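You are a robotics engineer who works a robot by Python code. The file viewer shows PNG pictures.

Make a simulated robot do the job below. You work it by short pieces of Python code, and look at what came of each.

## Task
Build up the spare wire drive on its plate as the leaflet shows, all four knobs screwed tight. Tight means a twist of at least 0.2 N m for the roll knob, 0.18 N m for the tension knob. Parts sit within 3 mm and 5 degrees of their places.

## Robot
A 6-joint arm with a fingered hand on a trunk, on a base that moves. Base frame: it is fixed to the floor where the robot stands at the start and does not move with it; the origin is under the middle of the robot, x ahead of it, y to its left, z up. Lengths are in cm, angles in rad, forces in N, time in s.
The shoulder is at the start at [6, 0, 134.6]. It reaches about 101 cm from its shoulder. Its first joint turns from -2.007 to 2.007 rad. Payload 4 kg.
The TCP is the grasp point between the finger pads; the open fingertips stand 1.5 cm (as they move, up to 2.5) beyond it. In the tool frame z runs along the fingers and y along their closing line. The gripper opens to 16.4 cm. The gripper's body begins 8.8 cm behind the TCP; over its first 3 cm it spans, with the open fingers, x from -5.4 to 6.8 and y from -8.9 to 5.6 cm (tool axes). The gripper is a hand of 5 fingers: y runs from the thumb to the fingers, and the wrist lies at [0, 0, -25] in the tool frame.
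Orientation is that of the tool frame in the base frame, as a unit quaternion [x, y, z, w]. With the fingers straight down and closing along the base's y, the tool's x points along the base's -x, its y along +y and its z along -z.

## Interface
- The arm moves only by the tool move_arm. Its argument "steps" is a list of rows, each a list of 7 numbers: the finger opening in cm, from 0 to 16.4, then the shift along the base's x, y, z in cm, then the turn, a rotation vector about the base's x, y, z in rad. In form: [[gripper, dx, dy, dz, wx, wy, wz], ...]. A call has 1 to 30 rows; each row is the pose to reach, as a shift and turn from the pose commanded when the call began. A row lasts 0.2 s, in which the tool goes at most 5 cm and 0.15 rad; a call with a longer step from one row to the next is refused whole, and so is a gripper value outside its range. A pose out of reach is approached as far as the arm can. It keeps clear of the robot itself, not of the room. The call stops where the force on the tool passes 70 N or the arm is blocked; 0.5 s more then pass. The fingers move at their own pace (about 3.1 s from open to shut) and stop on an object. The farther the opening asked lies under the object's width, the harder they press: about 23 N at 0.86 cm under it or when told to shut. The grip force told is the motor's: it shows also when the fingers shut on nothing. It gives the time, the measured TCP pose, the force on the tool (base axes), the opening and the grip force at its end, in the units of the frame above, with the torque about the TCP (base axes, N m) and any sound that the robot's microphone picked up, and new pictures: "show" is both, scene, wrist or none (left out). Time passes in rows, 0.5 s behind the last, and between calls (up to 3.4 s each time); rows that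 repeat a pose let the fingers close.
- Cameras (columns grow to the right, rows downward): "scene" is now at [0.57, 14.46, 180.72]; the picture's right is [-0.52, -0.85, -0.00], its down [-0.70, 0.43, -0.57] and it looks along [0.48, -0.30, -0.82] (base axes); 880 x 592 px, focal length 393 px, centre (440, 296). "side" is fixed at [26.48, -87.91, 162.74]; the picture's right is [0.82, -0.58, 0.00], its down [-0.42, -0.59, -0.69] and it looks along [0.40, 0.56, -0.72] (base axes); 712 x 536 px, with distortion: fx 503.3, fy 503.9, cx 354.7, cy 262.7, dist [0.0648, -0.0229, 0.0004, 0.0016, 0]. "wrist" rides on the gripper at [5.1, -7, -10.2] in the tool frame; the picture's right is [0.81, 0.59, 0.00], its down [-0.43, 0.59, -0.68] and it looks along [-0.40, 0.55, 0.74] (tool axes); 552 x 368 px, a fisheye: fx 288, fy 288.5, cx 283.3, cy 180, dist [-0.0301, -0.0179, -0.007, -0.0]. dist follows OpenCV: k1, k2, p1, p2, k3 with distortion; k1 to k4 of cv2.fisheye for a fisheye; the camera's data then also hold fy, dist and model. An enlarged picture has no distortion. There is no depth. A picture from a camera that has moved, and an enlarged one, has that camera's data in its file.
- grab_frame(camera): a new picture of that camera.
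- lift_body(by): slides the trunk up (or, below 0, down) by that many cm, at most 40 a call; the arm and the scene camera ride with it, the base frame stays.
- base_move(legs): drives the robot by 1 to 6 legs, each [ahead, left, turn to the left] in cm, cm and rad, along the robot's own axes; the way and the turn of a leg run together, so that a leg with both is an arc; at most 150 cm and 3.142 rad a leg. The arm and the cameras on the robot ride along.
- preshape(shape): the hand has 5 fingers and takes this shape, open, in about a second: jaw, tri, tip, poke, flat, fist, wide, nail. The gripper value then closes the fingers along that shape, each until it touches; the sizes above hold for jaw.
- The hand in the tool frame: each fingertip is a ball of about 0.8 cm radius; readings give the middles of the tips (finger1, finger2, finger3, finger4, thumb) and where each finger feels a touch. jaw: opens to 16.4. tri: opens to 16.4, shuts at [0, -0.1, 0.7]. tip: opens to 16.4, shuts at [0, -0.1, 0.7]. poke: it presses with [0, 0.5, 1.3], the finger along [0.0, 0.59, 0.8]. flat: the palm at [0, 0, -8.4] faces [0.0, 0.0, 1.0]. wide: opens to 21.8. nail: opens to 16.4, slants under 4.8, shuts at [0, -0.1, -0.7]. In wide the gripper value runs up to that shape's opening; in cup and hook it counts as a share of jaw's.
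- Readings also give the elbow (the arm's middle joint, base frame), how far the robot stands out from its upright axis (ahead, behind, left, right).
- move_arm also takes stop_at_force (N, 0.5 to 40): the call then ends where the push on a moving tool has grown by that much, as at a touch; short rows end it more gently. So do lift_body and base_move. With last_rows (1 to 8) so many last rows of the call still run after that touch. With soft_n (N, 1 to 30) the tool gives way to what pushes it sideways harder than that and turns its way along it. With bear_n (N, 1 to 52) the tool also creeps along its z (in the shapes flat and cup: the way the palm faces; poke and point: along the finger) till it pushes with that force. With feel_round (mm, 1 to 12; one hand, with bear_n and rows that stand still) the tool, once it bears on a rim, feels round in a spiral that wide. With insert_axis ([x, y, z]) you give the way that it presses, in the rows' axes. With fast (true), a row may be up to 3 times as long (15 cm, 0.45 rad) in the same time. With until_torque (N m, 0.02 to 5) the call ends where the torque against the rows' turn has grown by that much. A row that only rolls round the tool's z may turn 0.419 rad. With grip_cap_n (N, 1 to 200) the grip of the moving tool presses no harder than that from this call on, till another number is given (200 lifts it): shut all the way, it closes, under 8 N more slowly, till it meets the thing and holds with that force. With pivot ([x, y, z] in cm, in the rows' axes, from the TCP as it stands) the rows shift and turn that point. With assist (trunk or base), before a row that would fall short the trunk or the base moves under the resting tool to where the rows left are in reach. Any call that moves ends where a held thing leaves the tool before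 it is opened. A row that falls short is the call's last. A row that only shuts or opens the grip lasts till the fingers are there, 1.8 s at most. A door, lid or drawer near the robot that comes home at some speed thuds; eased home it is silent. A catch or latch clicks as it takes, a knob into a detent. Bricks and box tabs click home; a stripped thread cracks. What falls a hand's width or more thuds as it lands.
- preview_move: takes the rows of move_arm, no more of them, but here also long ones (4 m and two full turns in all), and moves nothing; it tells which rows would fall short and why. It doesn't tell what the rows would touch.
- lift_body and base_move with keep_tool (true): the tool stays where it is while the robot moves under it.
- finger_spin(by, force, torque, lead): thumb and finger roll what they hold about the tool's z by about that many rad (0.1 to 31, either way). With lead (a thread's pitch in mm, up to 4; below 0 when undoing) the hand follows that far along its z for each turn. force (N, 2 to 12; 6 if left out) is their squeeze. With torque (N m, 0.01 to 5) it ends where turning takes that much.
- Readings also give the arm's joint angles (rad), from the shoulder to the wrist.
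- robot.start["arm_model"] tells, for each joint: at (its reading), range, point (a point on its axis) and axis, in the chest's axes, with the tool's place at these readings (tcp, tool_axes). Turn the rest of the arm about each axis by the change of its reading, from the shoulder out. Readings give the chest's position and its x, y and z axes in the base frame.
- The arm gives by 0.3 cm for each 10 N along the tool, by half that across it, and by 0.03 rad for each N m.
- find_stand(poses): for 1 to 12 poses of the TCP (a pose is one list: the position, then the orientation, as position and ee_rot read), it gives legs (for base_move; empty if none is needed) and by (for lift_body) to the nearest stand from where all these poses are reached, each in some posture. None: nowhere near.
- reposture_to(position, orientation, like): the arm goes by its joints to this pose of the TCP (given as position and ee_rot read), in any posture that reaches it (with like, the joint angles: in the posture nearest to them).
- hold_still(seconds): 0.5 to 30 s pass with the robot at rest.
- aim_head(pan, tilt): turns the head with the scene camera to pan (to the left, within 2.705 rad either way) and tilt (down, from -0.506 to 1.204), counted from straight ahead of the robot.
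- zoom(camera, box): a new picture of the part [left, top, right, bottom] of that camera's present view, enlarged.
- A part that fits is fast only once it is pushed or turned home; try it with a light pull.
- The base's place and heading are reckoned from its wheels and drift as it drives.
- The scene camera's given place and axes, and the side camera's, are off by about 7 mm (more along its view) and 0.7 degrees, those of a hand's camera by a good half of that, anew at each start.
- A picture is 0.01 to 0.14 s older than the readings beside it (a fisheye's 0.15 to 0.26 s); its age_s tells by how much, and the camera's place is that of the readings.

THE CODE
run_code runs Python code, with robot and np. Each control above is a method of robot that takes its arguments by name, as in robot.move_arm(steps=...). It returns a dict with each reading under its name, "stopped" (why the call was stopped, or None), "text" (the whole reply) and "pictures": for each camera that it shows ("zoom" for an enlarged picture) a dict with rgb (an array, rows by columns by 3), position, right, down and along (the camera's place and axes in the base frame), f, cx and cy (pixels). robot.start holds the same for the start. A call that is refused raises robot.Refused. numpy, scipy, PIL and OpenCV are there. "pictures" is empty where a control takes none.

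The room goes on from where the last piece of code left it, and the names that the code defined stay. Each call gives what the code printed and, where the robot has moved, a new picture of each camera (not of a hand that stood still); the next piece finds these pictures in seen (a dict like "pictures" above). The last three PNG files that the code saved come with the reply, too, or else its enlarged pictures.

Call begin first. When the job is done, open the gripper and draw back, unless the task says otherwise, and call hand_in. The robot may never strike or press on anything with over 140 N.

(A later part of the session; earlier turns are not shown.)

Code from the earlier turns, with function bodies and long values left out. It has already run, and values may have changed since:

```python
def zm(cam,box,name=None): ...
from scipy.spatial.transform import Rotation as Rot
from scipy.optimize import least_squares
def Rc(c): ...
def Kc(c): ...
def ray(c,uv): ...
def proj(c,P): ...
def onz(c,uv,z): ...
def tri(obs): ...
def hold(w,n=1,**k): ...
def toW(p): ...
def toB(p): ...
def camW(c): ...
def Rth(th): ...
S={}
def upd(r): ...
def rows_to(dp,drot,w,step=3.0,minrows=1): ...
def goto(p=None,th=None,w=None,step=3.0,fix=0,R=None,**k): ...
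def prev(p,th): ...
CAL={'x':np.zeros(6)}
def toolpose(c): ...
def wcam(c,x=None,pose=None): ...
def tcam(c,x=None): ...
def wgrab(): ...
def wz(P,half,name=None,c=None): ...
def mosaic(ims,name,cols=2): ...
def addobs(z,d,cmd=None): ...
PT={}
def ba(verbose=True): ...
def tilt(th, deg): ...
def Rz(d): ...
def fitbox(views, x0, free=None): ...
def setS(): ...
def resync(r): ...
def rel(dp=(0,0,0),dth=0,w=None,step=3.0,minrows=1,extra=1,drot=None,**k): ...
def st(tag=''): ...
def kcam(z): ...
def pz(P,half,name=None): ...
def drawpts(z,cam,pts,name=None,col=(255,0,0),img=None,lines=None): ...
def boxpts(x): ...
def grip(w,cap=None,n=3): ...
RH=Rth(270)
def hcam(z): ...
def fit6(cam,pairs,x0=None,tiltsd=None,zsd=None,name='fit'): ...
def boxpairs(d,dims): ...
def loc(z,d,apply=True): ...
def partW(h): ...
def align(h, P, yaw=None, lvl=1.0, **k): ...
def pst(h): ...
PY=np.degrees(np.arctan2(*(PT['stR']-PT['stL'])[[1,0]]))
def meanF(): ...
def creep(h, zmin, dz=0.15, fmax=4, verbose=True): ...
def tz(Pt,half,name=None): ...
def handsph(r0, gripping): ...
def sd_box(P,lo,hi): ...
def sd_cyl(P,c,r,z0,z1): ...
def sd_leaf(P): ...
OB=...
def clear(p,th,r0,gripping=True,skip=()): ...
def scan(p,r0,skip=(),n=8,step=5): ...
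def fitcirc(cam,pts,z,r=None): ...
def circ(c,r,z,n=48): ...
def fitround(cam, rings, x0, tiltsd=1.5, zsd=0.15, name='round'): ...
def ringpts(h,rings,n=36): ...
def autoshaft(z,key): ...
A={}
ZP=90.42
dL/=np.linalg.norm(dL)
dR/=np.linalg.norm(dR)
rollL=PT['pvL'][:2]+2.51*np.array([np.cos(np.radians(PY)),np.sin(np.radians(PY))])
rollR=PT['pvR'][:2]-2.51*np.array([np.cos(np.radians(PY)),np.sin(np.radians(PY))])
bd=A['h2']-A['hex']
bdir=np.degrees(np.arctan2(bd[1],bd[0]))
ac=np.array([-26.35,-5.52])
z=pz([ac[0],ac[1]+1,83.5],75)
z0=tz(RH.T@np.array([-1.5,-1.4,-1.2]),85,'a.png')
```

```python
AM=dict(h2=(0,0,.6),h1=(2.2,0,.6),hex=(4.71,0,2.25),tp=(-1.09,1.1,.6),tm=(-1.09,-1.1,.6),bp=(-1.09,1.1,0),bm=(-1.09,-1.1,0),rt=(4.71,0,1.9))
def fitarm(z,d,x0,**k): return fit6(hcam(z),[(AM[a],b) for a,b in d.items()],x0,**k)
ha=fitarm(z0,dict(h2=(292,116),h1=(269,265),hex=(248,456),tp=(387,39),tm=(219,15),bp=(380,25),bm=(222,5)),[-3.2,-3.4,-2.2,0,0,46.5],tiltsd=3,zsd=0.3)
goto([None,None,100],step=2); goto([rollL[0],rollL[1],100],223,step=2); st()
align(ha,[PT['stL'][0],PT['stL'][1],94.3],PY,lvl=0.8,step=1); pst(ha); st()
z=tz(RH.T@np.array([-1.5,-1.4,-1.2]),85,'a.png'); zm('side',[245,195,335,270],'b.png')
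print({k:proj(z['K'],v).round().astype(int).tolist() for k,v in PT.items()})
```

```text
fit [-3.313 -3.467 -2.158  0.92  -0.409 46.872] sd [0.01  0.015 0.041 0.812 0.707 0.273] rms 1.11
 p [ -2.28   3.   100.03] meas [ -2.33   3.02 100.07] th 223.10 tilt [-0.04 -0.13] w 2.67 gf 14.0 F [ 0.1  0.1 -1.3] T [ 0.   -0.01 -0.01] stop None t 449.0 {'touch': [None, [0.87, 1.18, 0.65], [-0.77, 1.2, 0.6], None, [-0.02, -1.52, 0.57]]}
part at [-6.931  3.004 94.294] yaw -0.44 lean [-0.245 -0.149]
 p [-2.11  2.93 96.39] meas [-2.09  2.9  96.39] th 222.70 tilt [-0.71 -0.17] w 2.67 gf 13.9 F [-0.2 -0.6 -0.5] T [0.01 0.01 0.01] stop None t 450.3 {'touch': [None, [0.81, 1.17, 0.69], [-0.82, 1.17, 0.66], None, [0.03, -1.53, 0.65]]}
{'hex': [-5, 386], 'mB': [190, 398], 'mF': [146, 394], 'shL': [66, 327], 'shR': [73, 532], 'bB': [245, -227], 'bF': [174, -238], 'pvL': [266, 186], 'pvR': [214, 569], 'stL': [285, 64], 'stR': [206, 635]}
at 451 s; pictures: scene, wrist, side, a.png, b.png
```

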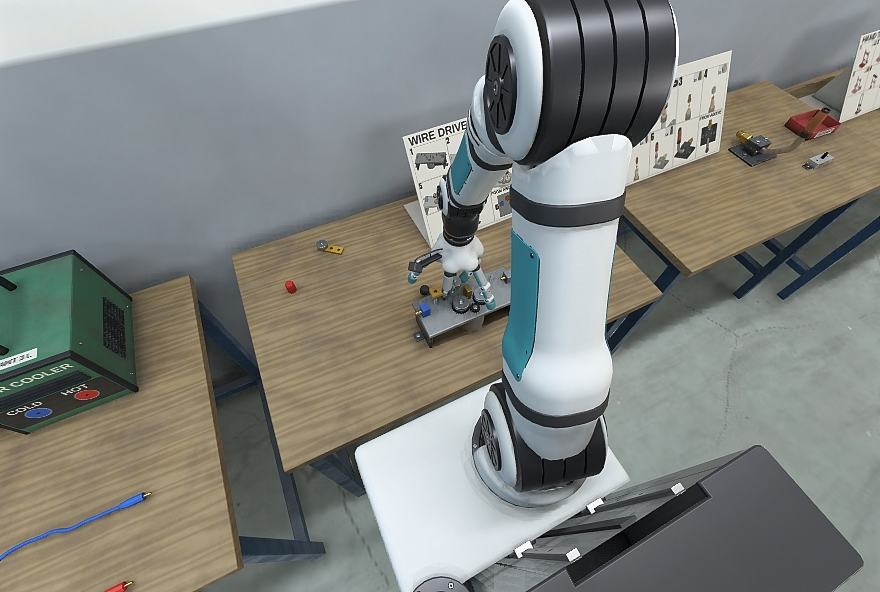

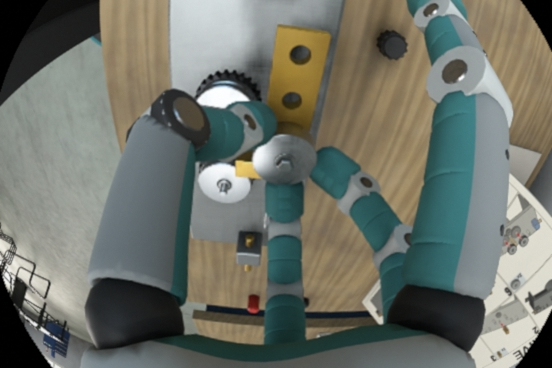

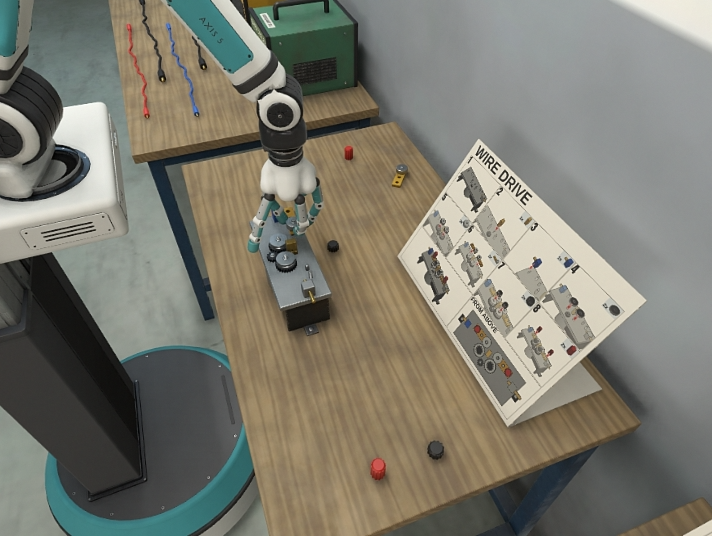

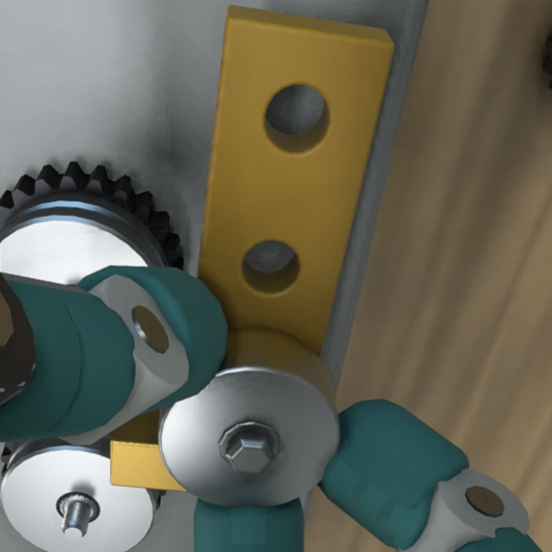

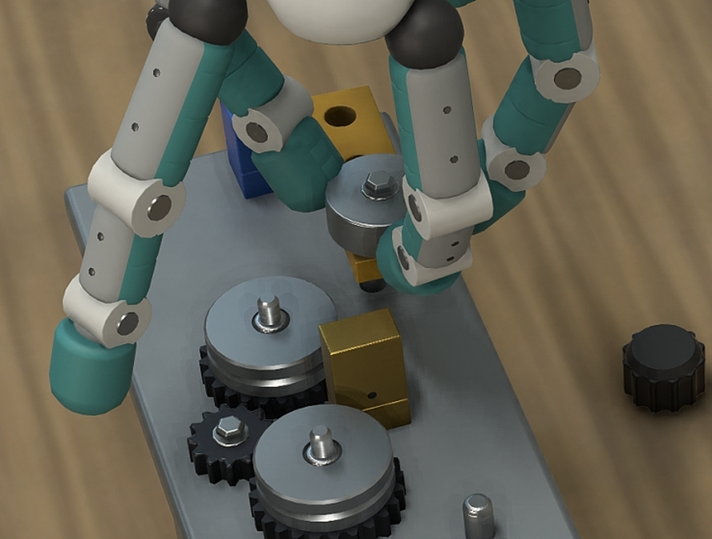

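```python
loc(z,dict(shR=(75,531)))
ha=fitarm(z,dict(h2=(297,119),h1=(271,268),hex=(247,456),tp=(393,43),tm=(226,17),bp=(386,29),bm=(230,6)),ha,tiltsd=1,zsd=0.1); pst(ha)
align(ha,[PT['stL'][0],PT['stL'][1],92.55],PY,lvl=0.5,step=0.6,extra=3); pst(ha); st()
z=tz(RH.T@np.array([-1.5,-1.4,-1.2]),85,'a.png'); zm('side',[245,195,335,270],'b.png')
print({k:proj(z['K'],PT[k]).round(1).tolist() for k in('stL','pvL','shR')})
```

```text
loc dp [ 0.02  -0.032  0.026] deg [-0.007 -0.007 -0.004] rms 0.09
fit [-3.353 -3.395 -2.163  1.113 -0.104 45.959] sd [0.009 0.013 0.035 0.636 0.578 0.231] rms 1.45
part at [-6.886  3.05  94.314] yaw -1.35 lean [-0.187 -0.498]
part at [-6.941  3.009 92.551] yaw -0.41 lean [-0.096 -0.237]
 p [-2.14  2.94 94.65] meas [-2.17  2.94 94.68] th 223.63 tilt [-0.78 -0.46] w 2.67 gf 14.1 F [ 0.3 -0.4 -1.7] T [ 0.01 -0.01  0.  ] stop None t 452.1 {'mean force': [-0.3, 0.1, -1.5], 'touch': [None, [0.82, 1.13, 0.72], [-0.83, 1.11, 0.65], None, [0.05, -1.56, 0.58]]}
{'stL': [293.5, 98.5], 'pvL': [270.1, 227.1], 'shR': [55.8, 587.3]}
at 453 s; pictures: scene, wrist, side, a.png, b.png
```

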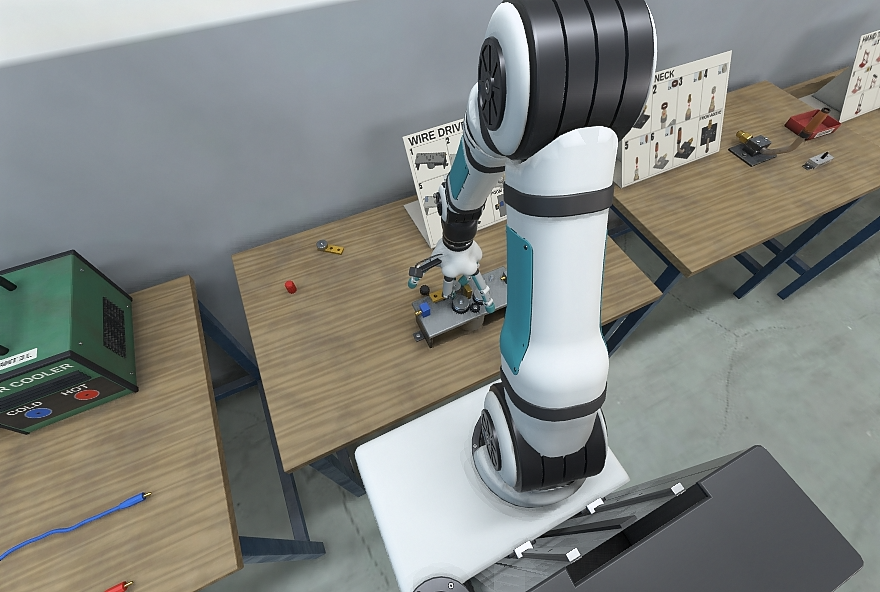

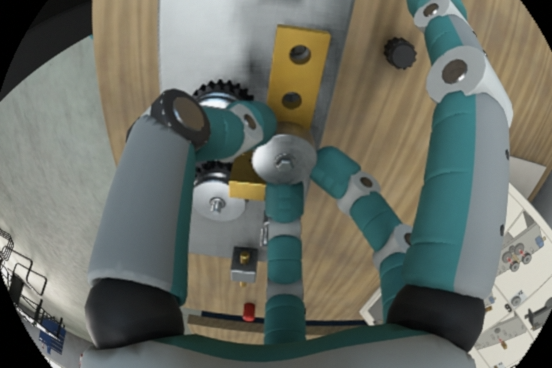

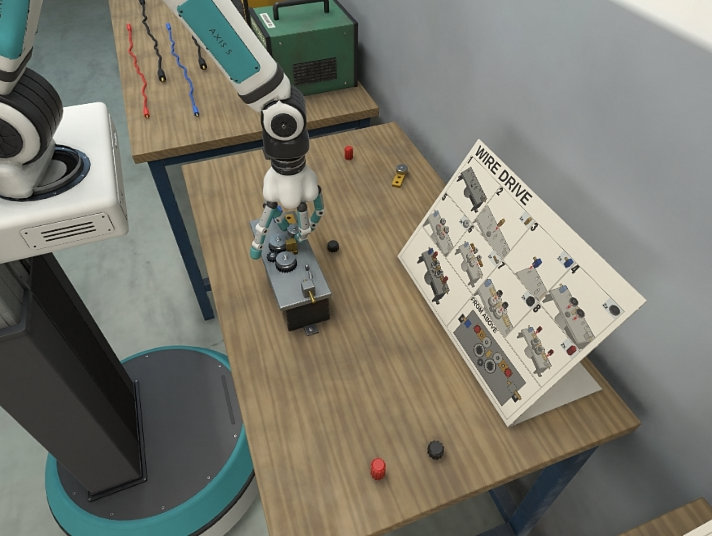

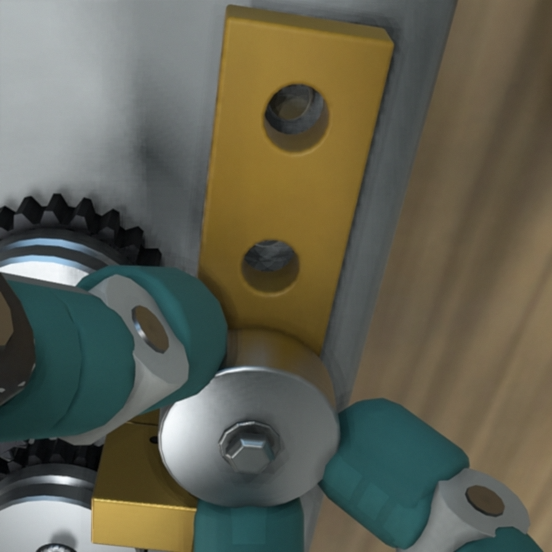

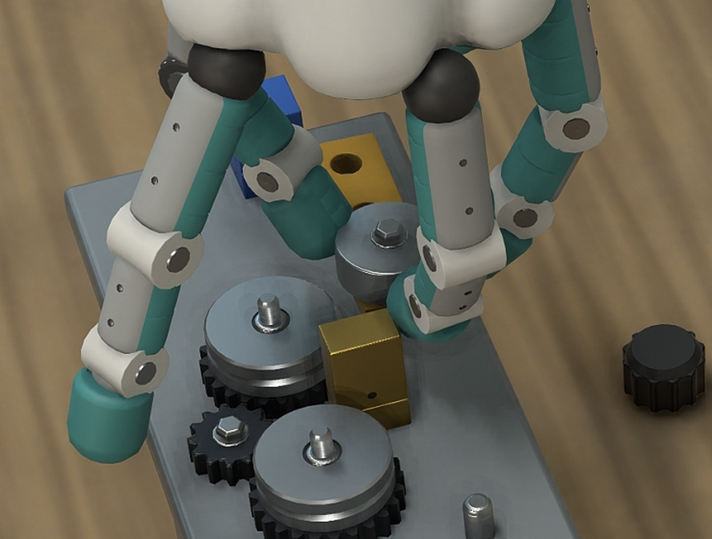

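```python
loc(z,dict(stL=(291.5,99)))
align(ha,[PT['stL'][0],PT['stL'][1],None],PY,lvl=0)
creep(ha,90.15,dz=0.15,fmax=2.0); st()
z=tz(RH.T@np.array([-1.5,-1.4,-1.2]),85,'a.png'); zm('side',[245,195,335,270],'b.png')
```

```text
loc dp [-0.011  0.027 -0.001] deg [ 0.002  0.001 -0.005] rms 0.04
z 92.40 meas [-2.17  2.95 94.49] F [ 0.1  0.2 -1. ] T [-0.01 -0.02  0.01] w 2.67  
z 92.25 meas [-2.07  3.08 94.32] F [ 0.2  0.2 -0.7] T [ 0.02 -0.03 -0.03] w 2.67  
z 92.10 meas [-2.05  2.95 94.24] F [ 0.1 -0.1 -1. ] T [-0.01  0.01 -0.02] w 2.71  
z 91.95 meas [-2.04  2.87 94.01] F [ 0.1  0.3 -1.2] T [-0.02 -0.03 -0.04] w 2.71  
z 91.79 meas [-2.06  2.93 93.86] F [ 0.1 -0.3 -0.7] T [ 0.01  0.01 -0.01] w 2.71  
z 91.64 meas [-2.09  2.95 93.69] F [-0.3  0.4 -1.2] T [-0.01 -0.04  0.  ] w 2.71  
z 91.48 meas [-2.03  2.85 93.54] F [ 0.3  0.7 -1. ] T [ 0.03 -0.02  0.  ] w 2.72  
z 91.33 meas [-2.01  2.81 93.42] F [-0.3  1.3 -0.5] T [ 0.01 -0.02 -0.05] w 2.72  
z 91.17 meas [-1.96  2.92 93.13] F [-0.1  1.2 -0.3] T [-0.02  0.03 -0.03] w 2.72  
z 91.02 meas [-2.1   2.96 93.16] F [-0.6  1.   0.3] T [ 0.01 -0.04 -0.07] w 2.72  
z 90.88 meas [-2.15  2.96 93.05] F [-0.9  1.1 -0.2] T [-0.    0.01 -0.01] w 2.72  
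z 90.73 meas [-2.15  2.86 92.87] F [-1.4  0.9 -0.6] T [-0.02 -0.01 -0.05] w 2.72  
z 90.58 meas [-2.08  2.95 92.66] F [-0.8  1.   0.1] T [-0.01 -0.01  0.  ] w 2.72  
z 90.43 meas [-2.08  2.94 92.61] F [-0.4  0.5  4. ] T [ 0.02 -0.01 -0.01] w 2.73  
 p [-2.1   2.93 92.53] meas [-2.08  2.94 92.61] th 223.62 tilt [-0.71 -0.59] w 2.73 gf 13.6 F [-0.1  0.9  4.6] T [ 0.02 -0.01 -0.01] stop None t 465.9 {'mean force': [-0.4, 0.5, 4.0], 'touch': [None, [0.77, 1.15, 0.66], [-0.78, 1.12, 0.61], None, [-0.11, -1.57, 0.54]]}
at 466 s; pictures: scene, wrist, side, a.png, b.png
```

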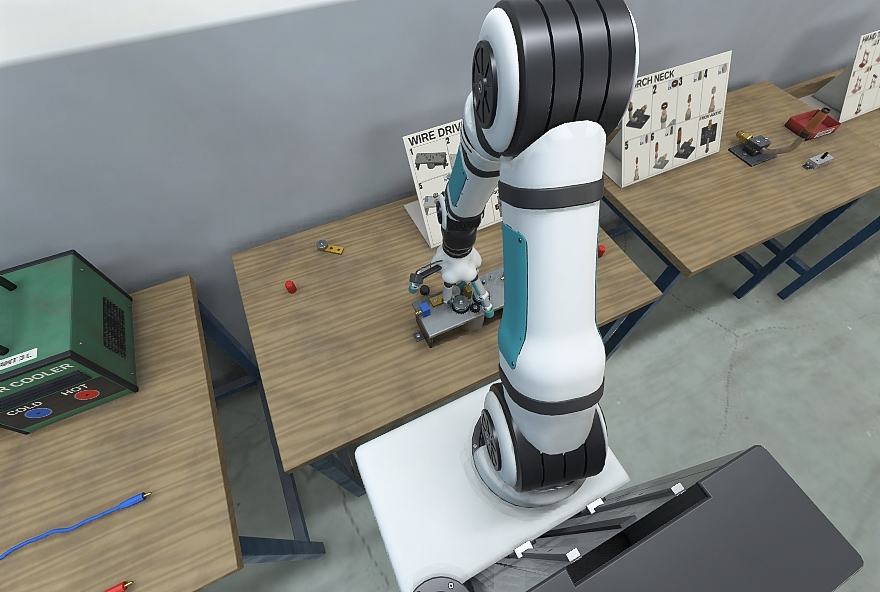

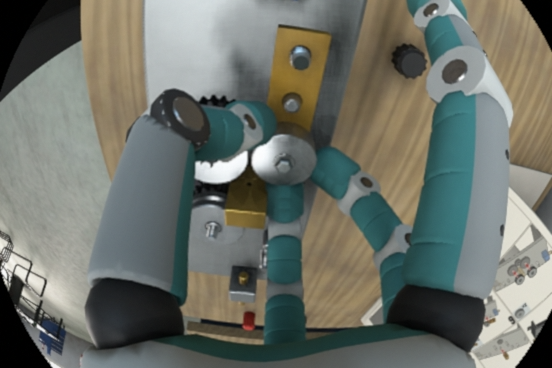

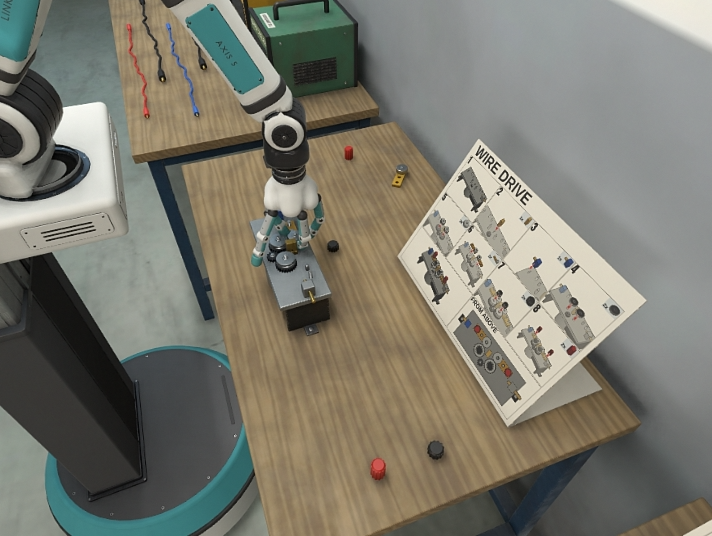

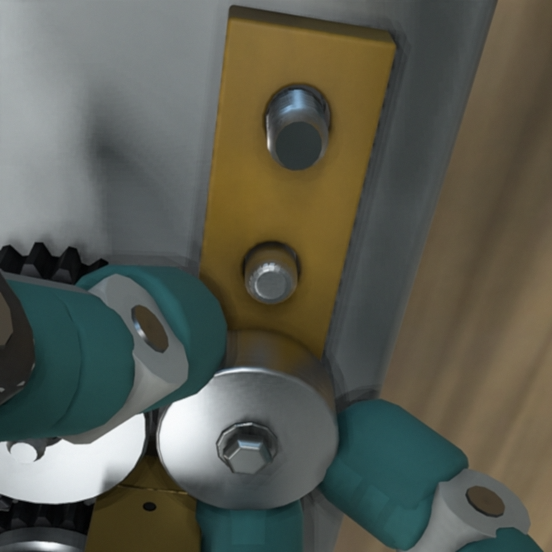

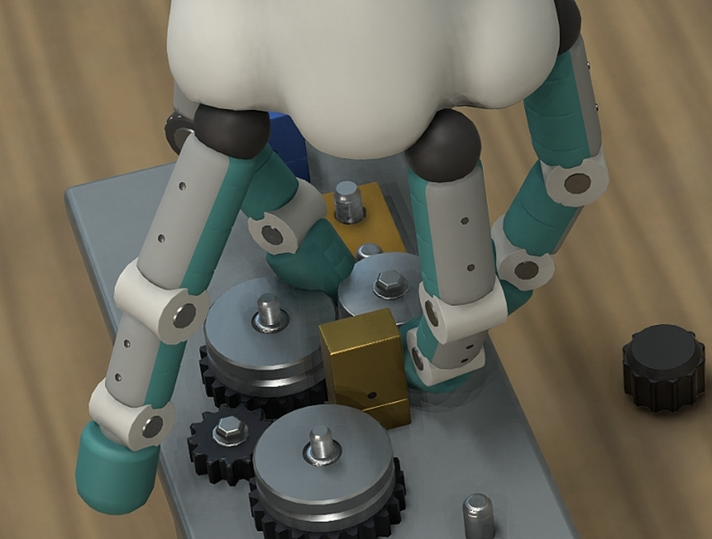

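```python
creep(ha,90.2,dz=0.1,fmax=6.5)
rel([0,0,0.15],extra=2)
grip(3.5); st()
rel([0,0,1.5],step=0.3); st(); rel([0,0,2.5],step=0.8); rel([0,0,4],w=6)
OB['aL']=('c',rollL,1.45,ZP,ZP+1.9); OB['aLb']=('b',[-8.05,1.9,ZP],[-0.95,4.1,ZP+0.6])
goto([-3,1,101],290)
z=pz([-3.5,1.5,91.5],70,'a.png')
goto([-24,30,102],290); goto([-24,34,94],290); st(); print(S['r']['joint angles'])
AZ3=pz([-23.5,36.5,83],62,'b.png')
```

```text
z 90.33 meas [-2.17  2.85 92.65] F [-0.2  0.8  7. ] T [ 0.03 -0.01  0.01] w 2.72  
 p [-2.1   2.93 92.58] meas [-2.21  2.8  92.6 ] th 223.62 tilt [-0.71 -0.59] w 3.4 gf 0.2 F [-1.6  0.7  0.9] T [ 0.02 -0.    0.02] stop None t 469.9 {'mean force': [-0.4, 1.1, 1.2], 'touch': [None, None, None, None, [-0.65, -2.33, 0.54]]}
 p [-2.1   2.94 94.09] meas [-2.08  3.   94.16] th 223.63 tilt [-0.71 -0.6 ] w 3.61 gf 0.1 F [ 1.  -0.   0.4] T [0. 0. 0.] stop None t 471.6 
 p [-23.93  34.    93.96] meas [-23.8   34.    93.89] th 290.07 tilt [-0.02  0.06] w 6.18 gf 0.1 F [-0.  -0.3  0.5] T [-0.01  0.02  0.01] stop None t 480.4 
[-0.18, 1.07, 0.0, 1.004, 0.002, 1.063, -0.178]
at 481 s; pictures: scene, wrist, side, a.png, b.png
```

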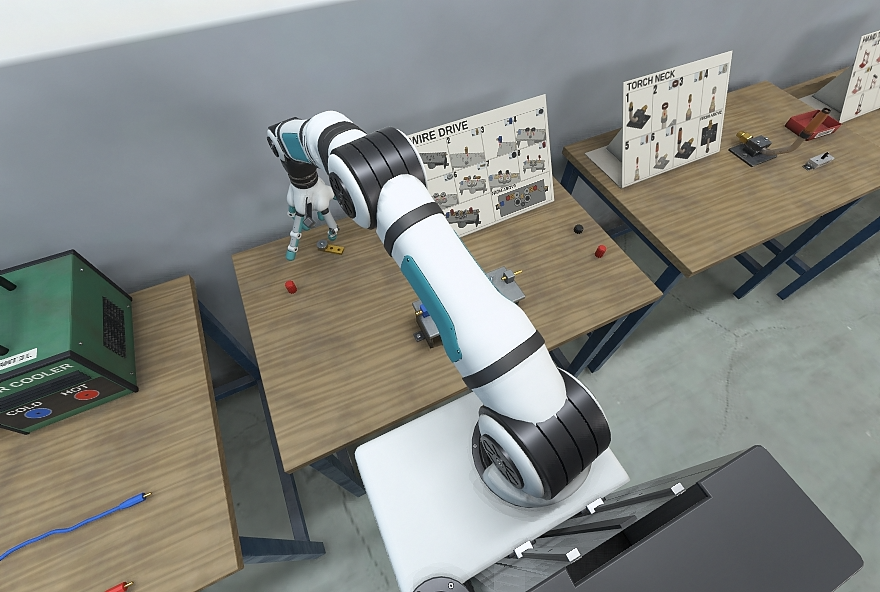

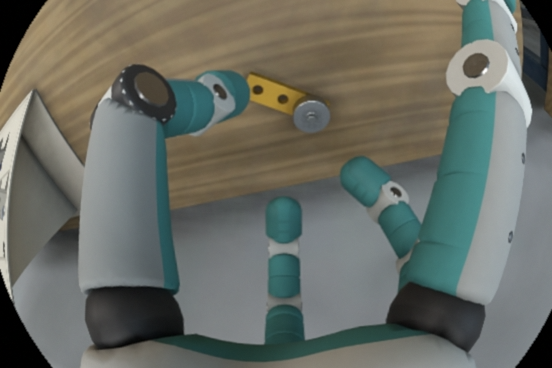

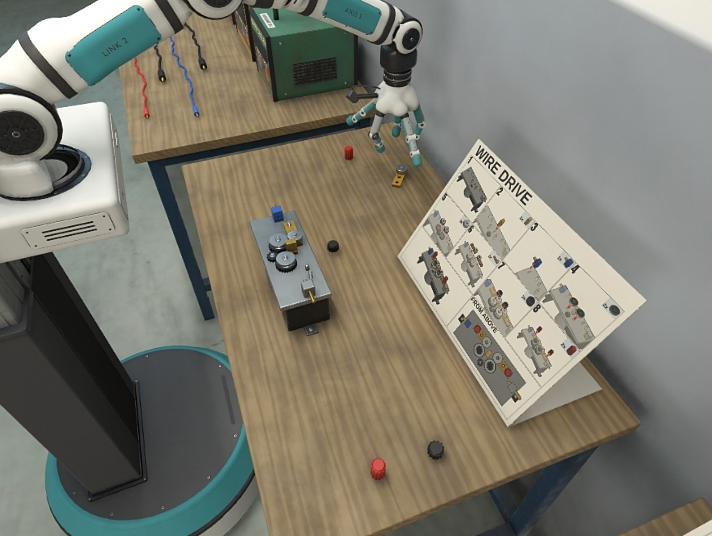

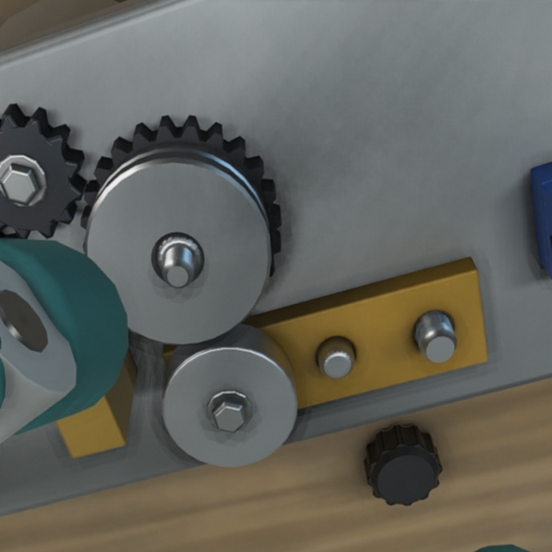

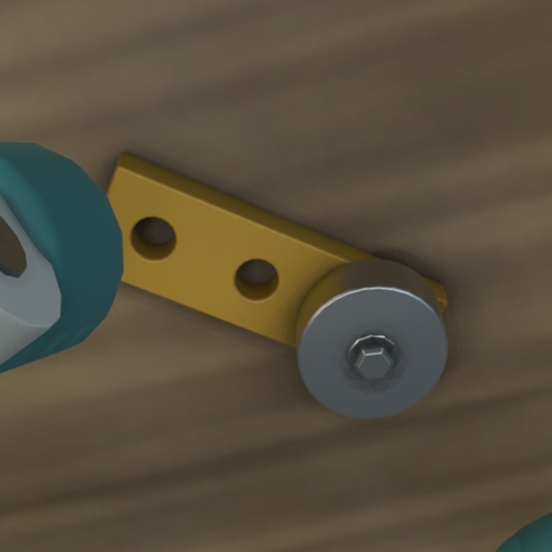

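```python
fa=fit6(AZ3['K'],[(AM[k],v) for k,v in dict(h2=(154,238),h1=(257,279),hex=(372,364),tp=(119,166),bp=(124,152)).items()],[-22,34,82.1,0,0,138],tiltsd=0.1,zsd=0.05)
ac=(fa[:3]+Rz(fa[5])@[4.71,0,0])[:2]; bdir=fa[5]+180; print(ac,bdir)
goto([ac[0],ac[1],92],bdir-43.5,w=4.0); goto([None,None,87],step=2); st(); print(S['r']['joint angles'])
z=pz([ac[0]+1,ac[1]-1,83.5],75); drawpts(z,z['K'],np.r_[circ(ac,1.45,84,24),[fa[:3]+Rz(fa[5])@AM[k] for k in AM]],'a.png')
```

```text
fit [-21.561  34.717  82.067  -0.003   0.007 140.411] sd [0.012 0.02  0.042 0.1   0.1   0.235] rms 0.78
[-25.191  37.719] 320.41107514742276
 p [-25.21  37.7   87.  ] meas [-25.3   37.64  87.  ] th 276.94 tilt [-0.04 -0.07] w 3.84 gf 0.0 F [-0.2 -0.4  0.1] T [-0.   -0.02  0.  ] stop None t 483.6 
[-0.187, 1.381, 0.0, 0.595, 0.005, 1.166, 0.059]
at 484 s; pictures: scene, wrist, side, a.png
```

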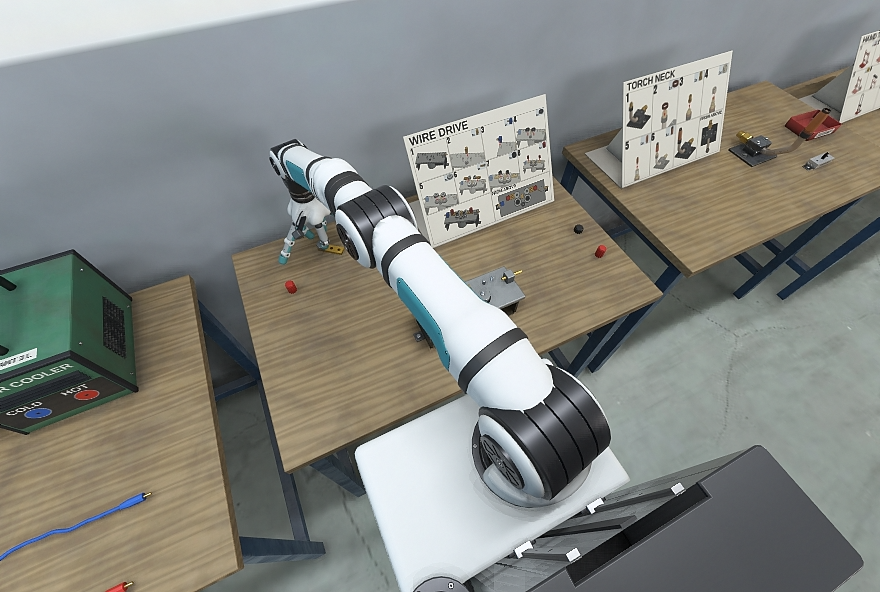

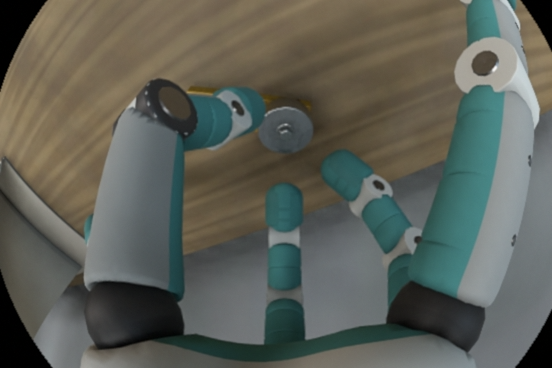

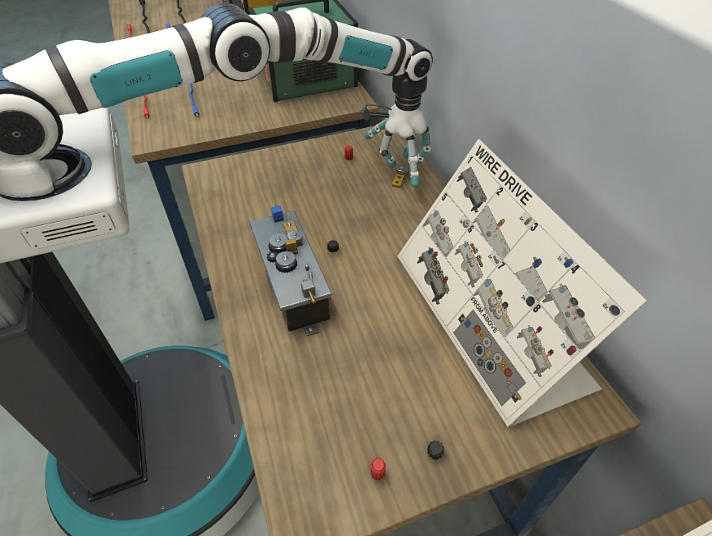

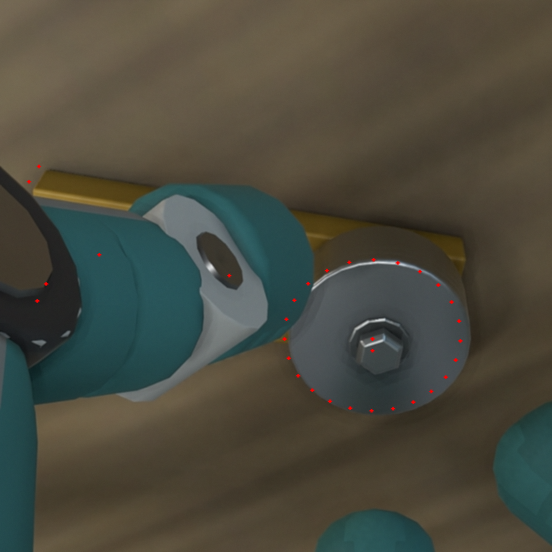

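```python
AM.update(tq=(6.0,1.1,.6),bq=(6.0,1.1,0))
print([ (Rz(-fa[5])@(onz(z['K'],uv,zz)-fa[:3])).round(2) for uv,zz in [((466,265),82.67),((464,238),82.07),((34,189),82.67),((48,170),82.07),((379,356),84.32)]])
c=fitcirc(z['K'],[(290,337),(469,337),(380,261),(379,414)],83.97); print(c)
print(prev([c[0],c[1],84.25],S['th'])[:80])
goto([c[0],c[1],84.25],None,step=1,stop_at_force=4); st()
grip(3.3); grip(1.5,cap=14,n=6); st()
rel([0,0,0.7],step=0.3,extra=3); st()
rel([0,-0.3,1.5],step=0.8); robot.hold_still(seconds=2); rel([0,-0.5,0.5]); st()
z0=tz(RH.T@np.array([1.3,-1.6,-1.2]),85,'a.png'); zm('side',[360,135,440,205],'b.png')
```

```text
[array([6.17, 0.92, 0.6 ]), array([6.14, 1.11, 0.  ]), array([-1.01,  0.98,  0.6 ]), array([-0.94,  1.06,  0.  ]), array([ 4.84, -0.09,  2.25])]
[-25.261  37.845   1.48    0.   ]
every row is in reach
fingertips at the last pose, as now bent (base frame): [[9
 p [-25.27  37.87  84.25] meas [-25.31  37.96  84.25] th 276.95 tilt [0.01 0.02] w 3.84 gf 0.0 F [ 0.   0.6 -0.5] T [ 0.   -0.04  0.01] stop None t 485.6 
 p [-25.27  37.87  84.25] meas [-25.31  37.97  84.27] th 276.95 tilt [0.01 0.02] w 2.62 gf 14.7 F [-0.2 -0.8  0.8] T [-0.03  0.    0.01] stop None t 489.0 {'mean force': [0.1, 0.1, -0.1], 'touch': [None, [0.89, 1.23, 0.62], [-0.95, 1.18, 0.61], None, [-0.05, -1.35, 0.61]]}
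 p [-25.3   37.86  84.96] meas [-25.42  37.81  84.99] th 276.96 tilt [0.02 0.03] w 2.62 gf 13.6 F [-0.6  0.6 -0.9] T [-0.02 -0.05  0.02] stop None t 490.3 {'mean force': [-0.1, 0.2, -1.1], 'touch': [None, [0.96, 1.17, 0.64], [-0.85, 1.24, 0.56], None, [0.0, -1.36, 0.59]]}
 p [-25.29  37.06  86.97] meas [-25.28  37.16  87.08] th 276.96 tilt [0.04 0.06] w 2.62 gf 14.2 F [-0.5 -0.9 -0.3] T [-0.01  0.02 -0.03] stop None t 493.7 {'touch': [None, [0.94, 1.16, 0.57], [-0.91, 1.23, 0.62], None, [0.02, -1.44, 0.6]]}
at 494 s; pictures: scene, wrist, side, a.png, b.png
```

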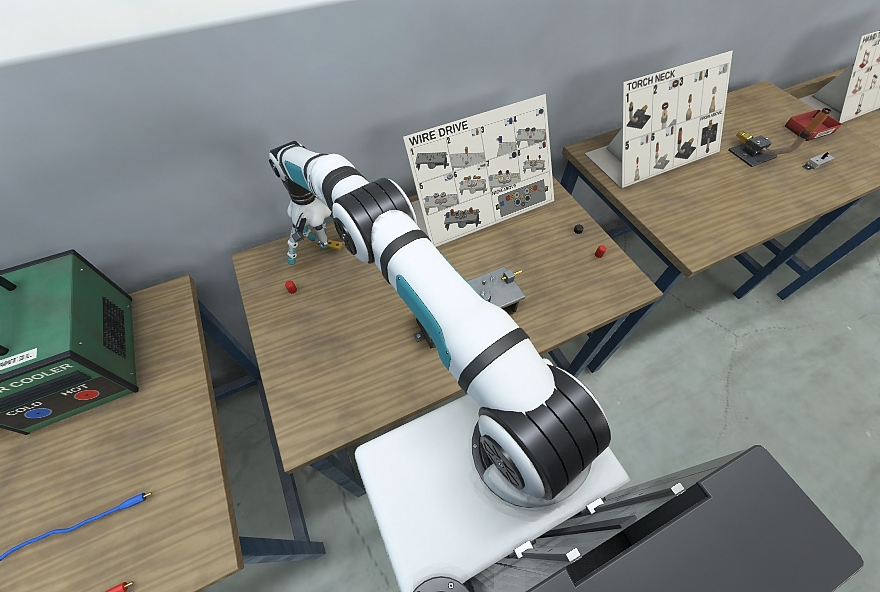

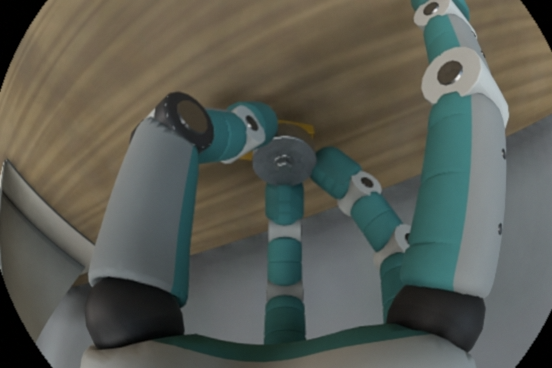

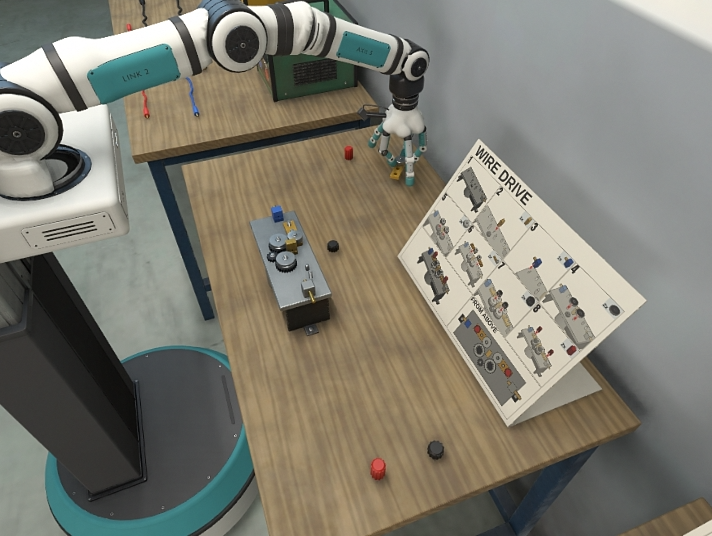

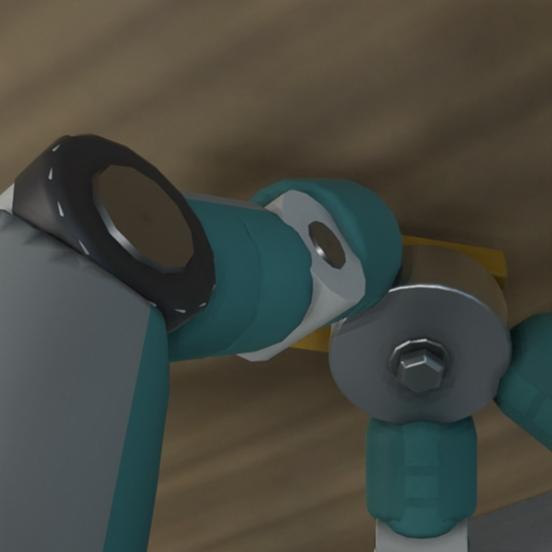

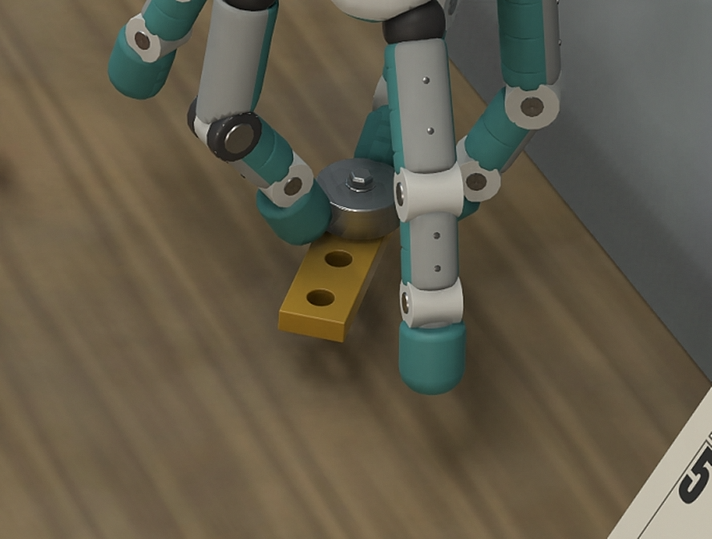

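```python
AM.update(tq=(6.02,1.1,.6),bq=(6.02,1.1,0))
x0=np.r_[-Rz(133.5)[:2,0]*4.71,-2.16,0,0,133.5]
hb=fitarm(z0,dict(hex=(420,372),rt=(420,355),tq=(507,277),bq=(504,251)),x0,tiltsd=1,zsd=0.1)
goto([-23,33,101],None,step=2); goto([-5,10,101],300,step=2.5); goto([rollR[0],rollR[1],101],316.5,step=2); st()
align(hb,[PT['stR'][0],PT['stR'][1],94.3],180+PY,lvl=0.5,step=1); pst(hb); st()
z=tz(RH.T@np.array([0,-1.5,-2.2]),95,'a.png'); SZ=zm('side',[255,215,345,290],'b.png')
print({k:proj(z['K'],v).round().astype(int).tolist() for k,v in PT.items()})
print({k:proj(camW(SZ),v).round().astype(int).tolist() for k,v in PT.items()})
```

```text
fit [  3.039  -3.598  -2.197  -2.03   -0.092 129.252] sd [0.08  0.095 0.09  0.875 0.628 1.131] rms 1.83
 p [  3.21   2.98 101.  ] meas [  3.23   3.07 100.99] th 316.46 tilt [ 0.05 -0.13] w 2.62 gf 14.5 F [-0.  -0.2 -1.2] T [-0.01 -0.    0.  ] stop None t 501.4 {'touch': [None, [0.86, 1.23, 0.54], [-0.94, 1.36, 0.54], None, [0.03, -1.42, 0.55]]}
part at [ 7.904  2.936 94.26 ] yaw 179.57 lean [-0.775  0.638]
 p [ 3.23  2.87 96.53] meas [ 3.16  2.97 96.43] th 320.31 tilt [-0.85  0.59] w 2.62 gf 13.6 F [-0.5  1.1 -0.9] T [-0.01  0.02  0.01] stop None t 502.9 {'touch': [None, [0.87, 1.28, 0.58], [-0.9, 1.28, 0.58], None, [0.07, -1.44, 0.67]]}
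{'hex': [535, 86], 'mB': [452, 277], 'mF': [468, 238], 'shL': [634, 249], 'shR': [378, 184], 'bB': [834, 367], 'bF': [863, 336], 'pvL': [629, 366], 'pvR': [227, 276], 'stL': [712, 395], 'stR': [124, 264]}
{'hex': [178, 303], 'mB': [332, 270], 'mF': [297, 279], 'shL': [215, 176], 'shR': [267, 308], 'bB': [231, 27], 'bF': [198, 34], 'pvL': [316, 129], 'pvR': [422, 379], 'stL': [294, 68], 'stR': [446, 424]}
at 503 s; pictures: scene, wrist, side, a.png, b.png
```

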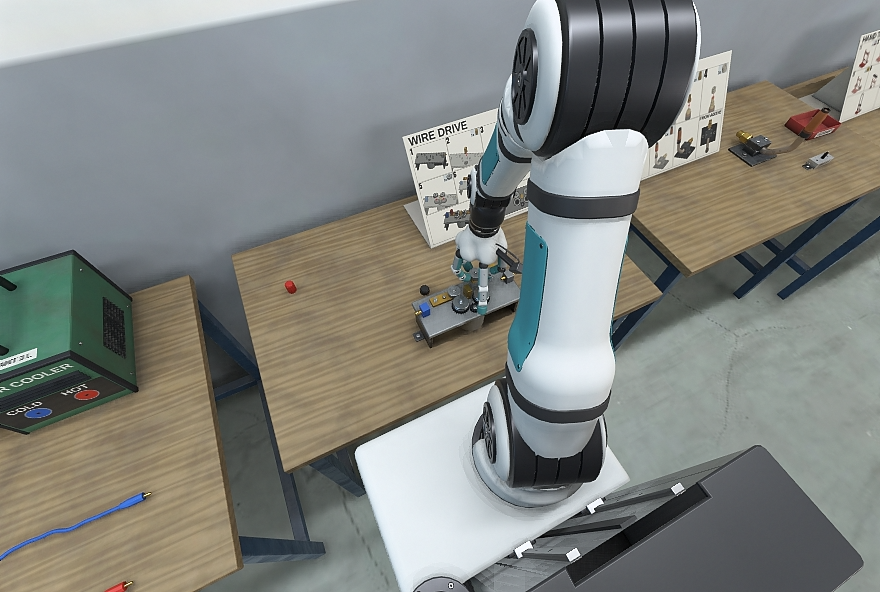

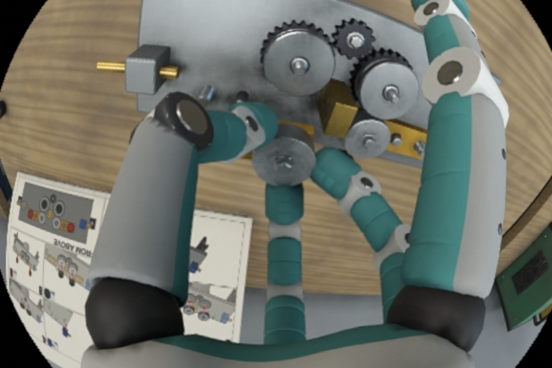

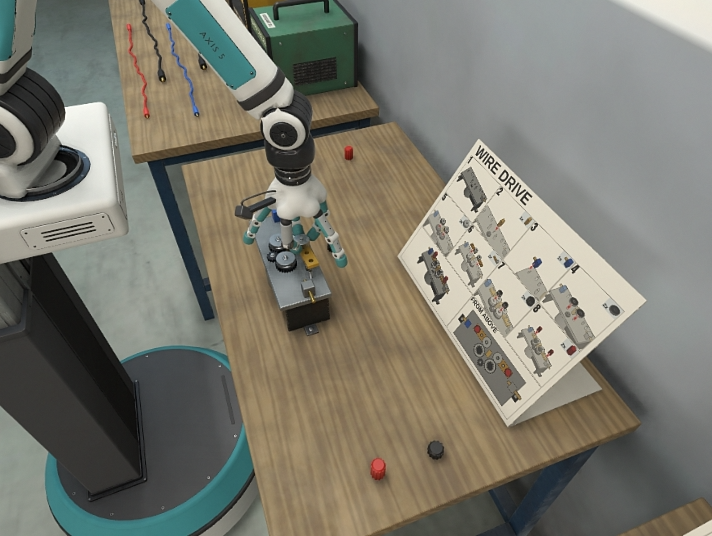

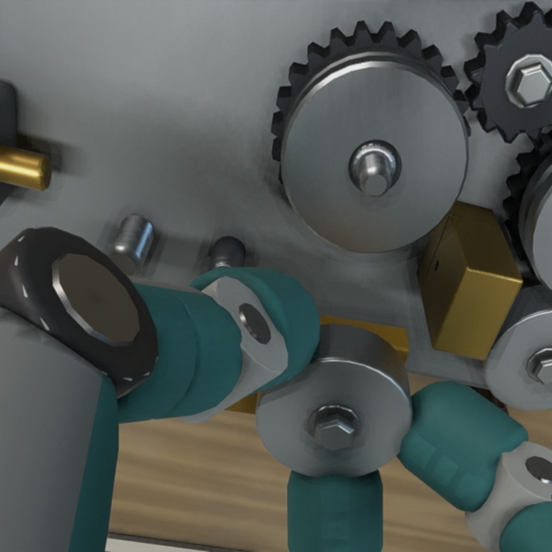

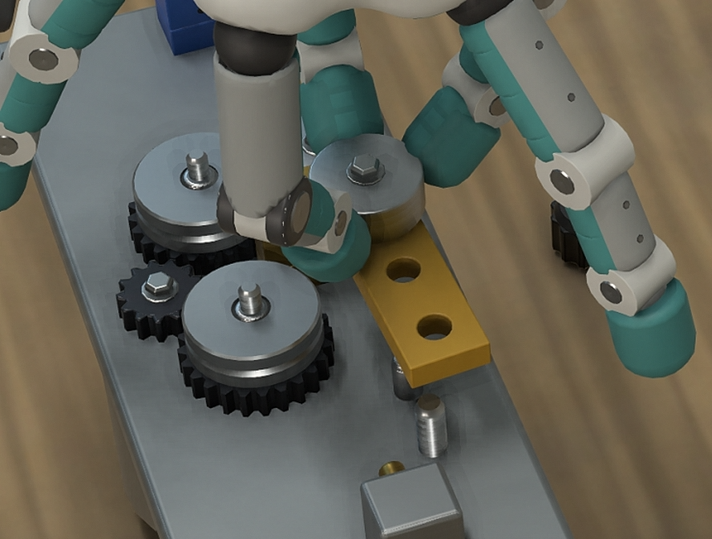

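```python
sA=zm('side',[245,195,335,270]); sB=zm('side',[245,185,315,245]); sC=zm('side',[235,185,325,260])
SOBS=[(SZ,dict(hex=(158,281),shL=(196,155),shR=(249,287),stR=(430,400))),(sA,dict(shL=(268,299),shR=(321,430),hex=(230,425),pvR=(478,501),stL=(347,189))),(sB,dict(stL=(433,324),pvL=(461,402),shL=(336,463))),(sC,dict(bF=(324,228),bB=(356,220),stL=(420,260),pvL=(441,321)))]
def scam(z,x=None):
    x=CAL['s'] if x is None else x; d=camW(z); d['position']=d['position']+x[:3]; R=Rot.from_rotvec(x[3:]).as_matrix()
    for k in('right','down','along'): d[k]=R@d[k]
    return d
def rs(x): return np.concatenate([(np.atleast_2d(proj(scam(z_,x),[PT[k] for k in d]))-np.array(list(d.values()))).ravel() for z_,d in SOBS]+[x[:3]/1.0,x[3:]/0.012])
s=least_squares(rs,np.zeros(6),x_scale=[1]*3+[.01]*3); CAL['s']=s.x; print(s.x,s.fun[:-6].round(1))
loc(z,dict(hex=(534,86),shR=(377,184),stR=(124,262)))
def fitboth(zw,dw,zs_,ds,x0,M=AM,tiltsd=1.5,zsd=0.15):
    x0=np.array(x0,float); A_=S['R']@RH.T; cw=hcam(zw); cs=scam(zs_)
    def res(x):
        f=lambda d: x[:3]+Rot.from_euler('zyx',x[[5,4,3]],degrees=True).apply(np.array([M[k] for k in d],float))
        return np.r_[(np.atleast_2d(proj(cw,f(dw)))-np.array(list(dw.values()))).ravel()/1.2,(np.atleast_2d(proj(cs,S['p']+f(ds)@A_.T))-np.array(list(ds.values()))).ravel()/1.2,(x[3:5]-x0[3:5])/tiltsd,(x[2]-x0[2])/zsd]
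    s=least_squares(res,x0); print('both',s.x,'sd',np.sqrt(np.diag(np.linalg.pinv(s.jac.T@s.jac))),'res',(s.fun[:-3]*1.2).round(1)); return s.x
hb=fitboth(z,dict(hex=(334,436),rt=(333,419),tq=(409,351),bq=(406,328)),SZ,dict(hex=(364,163),h1=(403,270),h2=(434,327),tp=(411,371),tm=(491,345),bp=(412,388),bm=(490,361)),np.r_[hb[:3],0,0,hb[5]]); pst(hb)
```

```text
[-0.093  0.4   -0.296 -0.008 -0.004 -0.007] [ 1.9  0.9  0.2 -0.7  0.1 -0.7 -0.6  1.5 -0.6 -1.2 -0.7 -0.1  1.   0.6 -0.9 -1.3 -0.4 -0.6  1.3  1.4  1.9  0.5 -0.8 -0.8 -1.8 -0.6 -0.6 -0.6 -1.3  0.4  0.6
  1.1]
loc dp [-0.015 -0.004  0.04 ] deg [ 0.035 -0.036  0.075] rms 0.6
both [  3.238  -3.353  -2.337   0.198   1.649 133.176] sd [0.012 0.018 0.026 0.557 0.59  0.311] res [-2.3 -2.7 -0.8  2.4  0.7 -3.6  2.1  2.7  1.3  0.8  0.6  0.9  0.6  1.3 -1.  -0.5 -0.8 -0.8 -0.7 -2.1  1.  -1.4]
part at [ 7.827  3.25  94.168] yaw -176.43 lean [2.014 0.524]
at 503 s; pictures: 641_zoom.png, 642_zoom.png, 643_zoom.png
```

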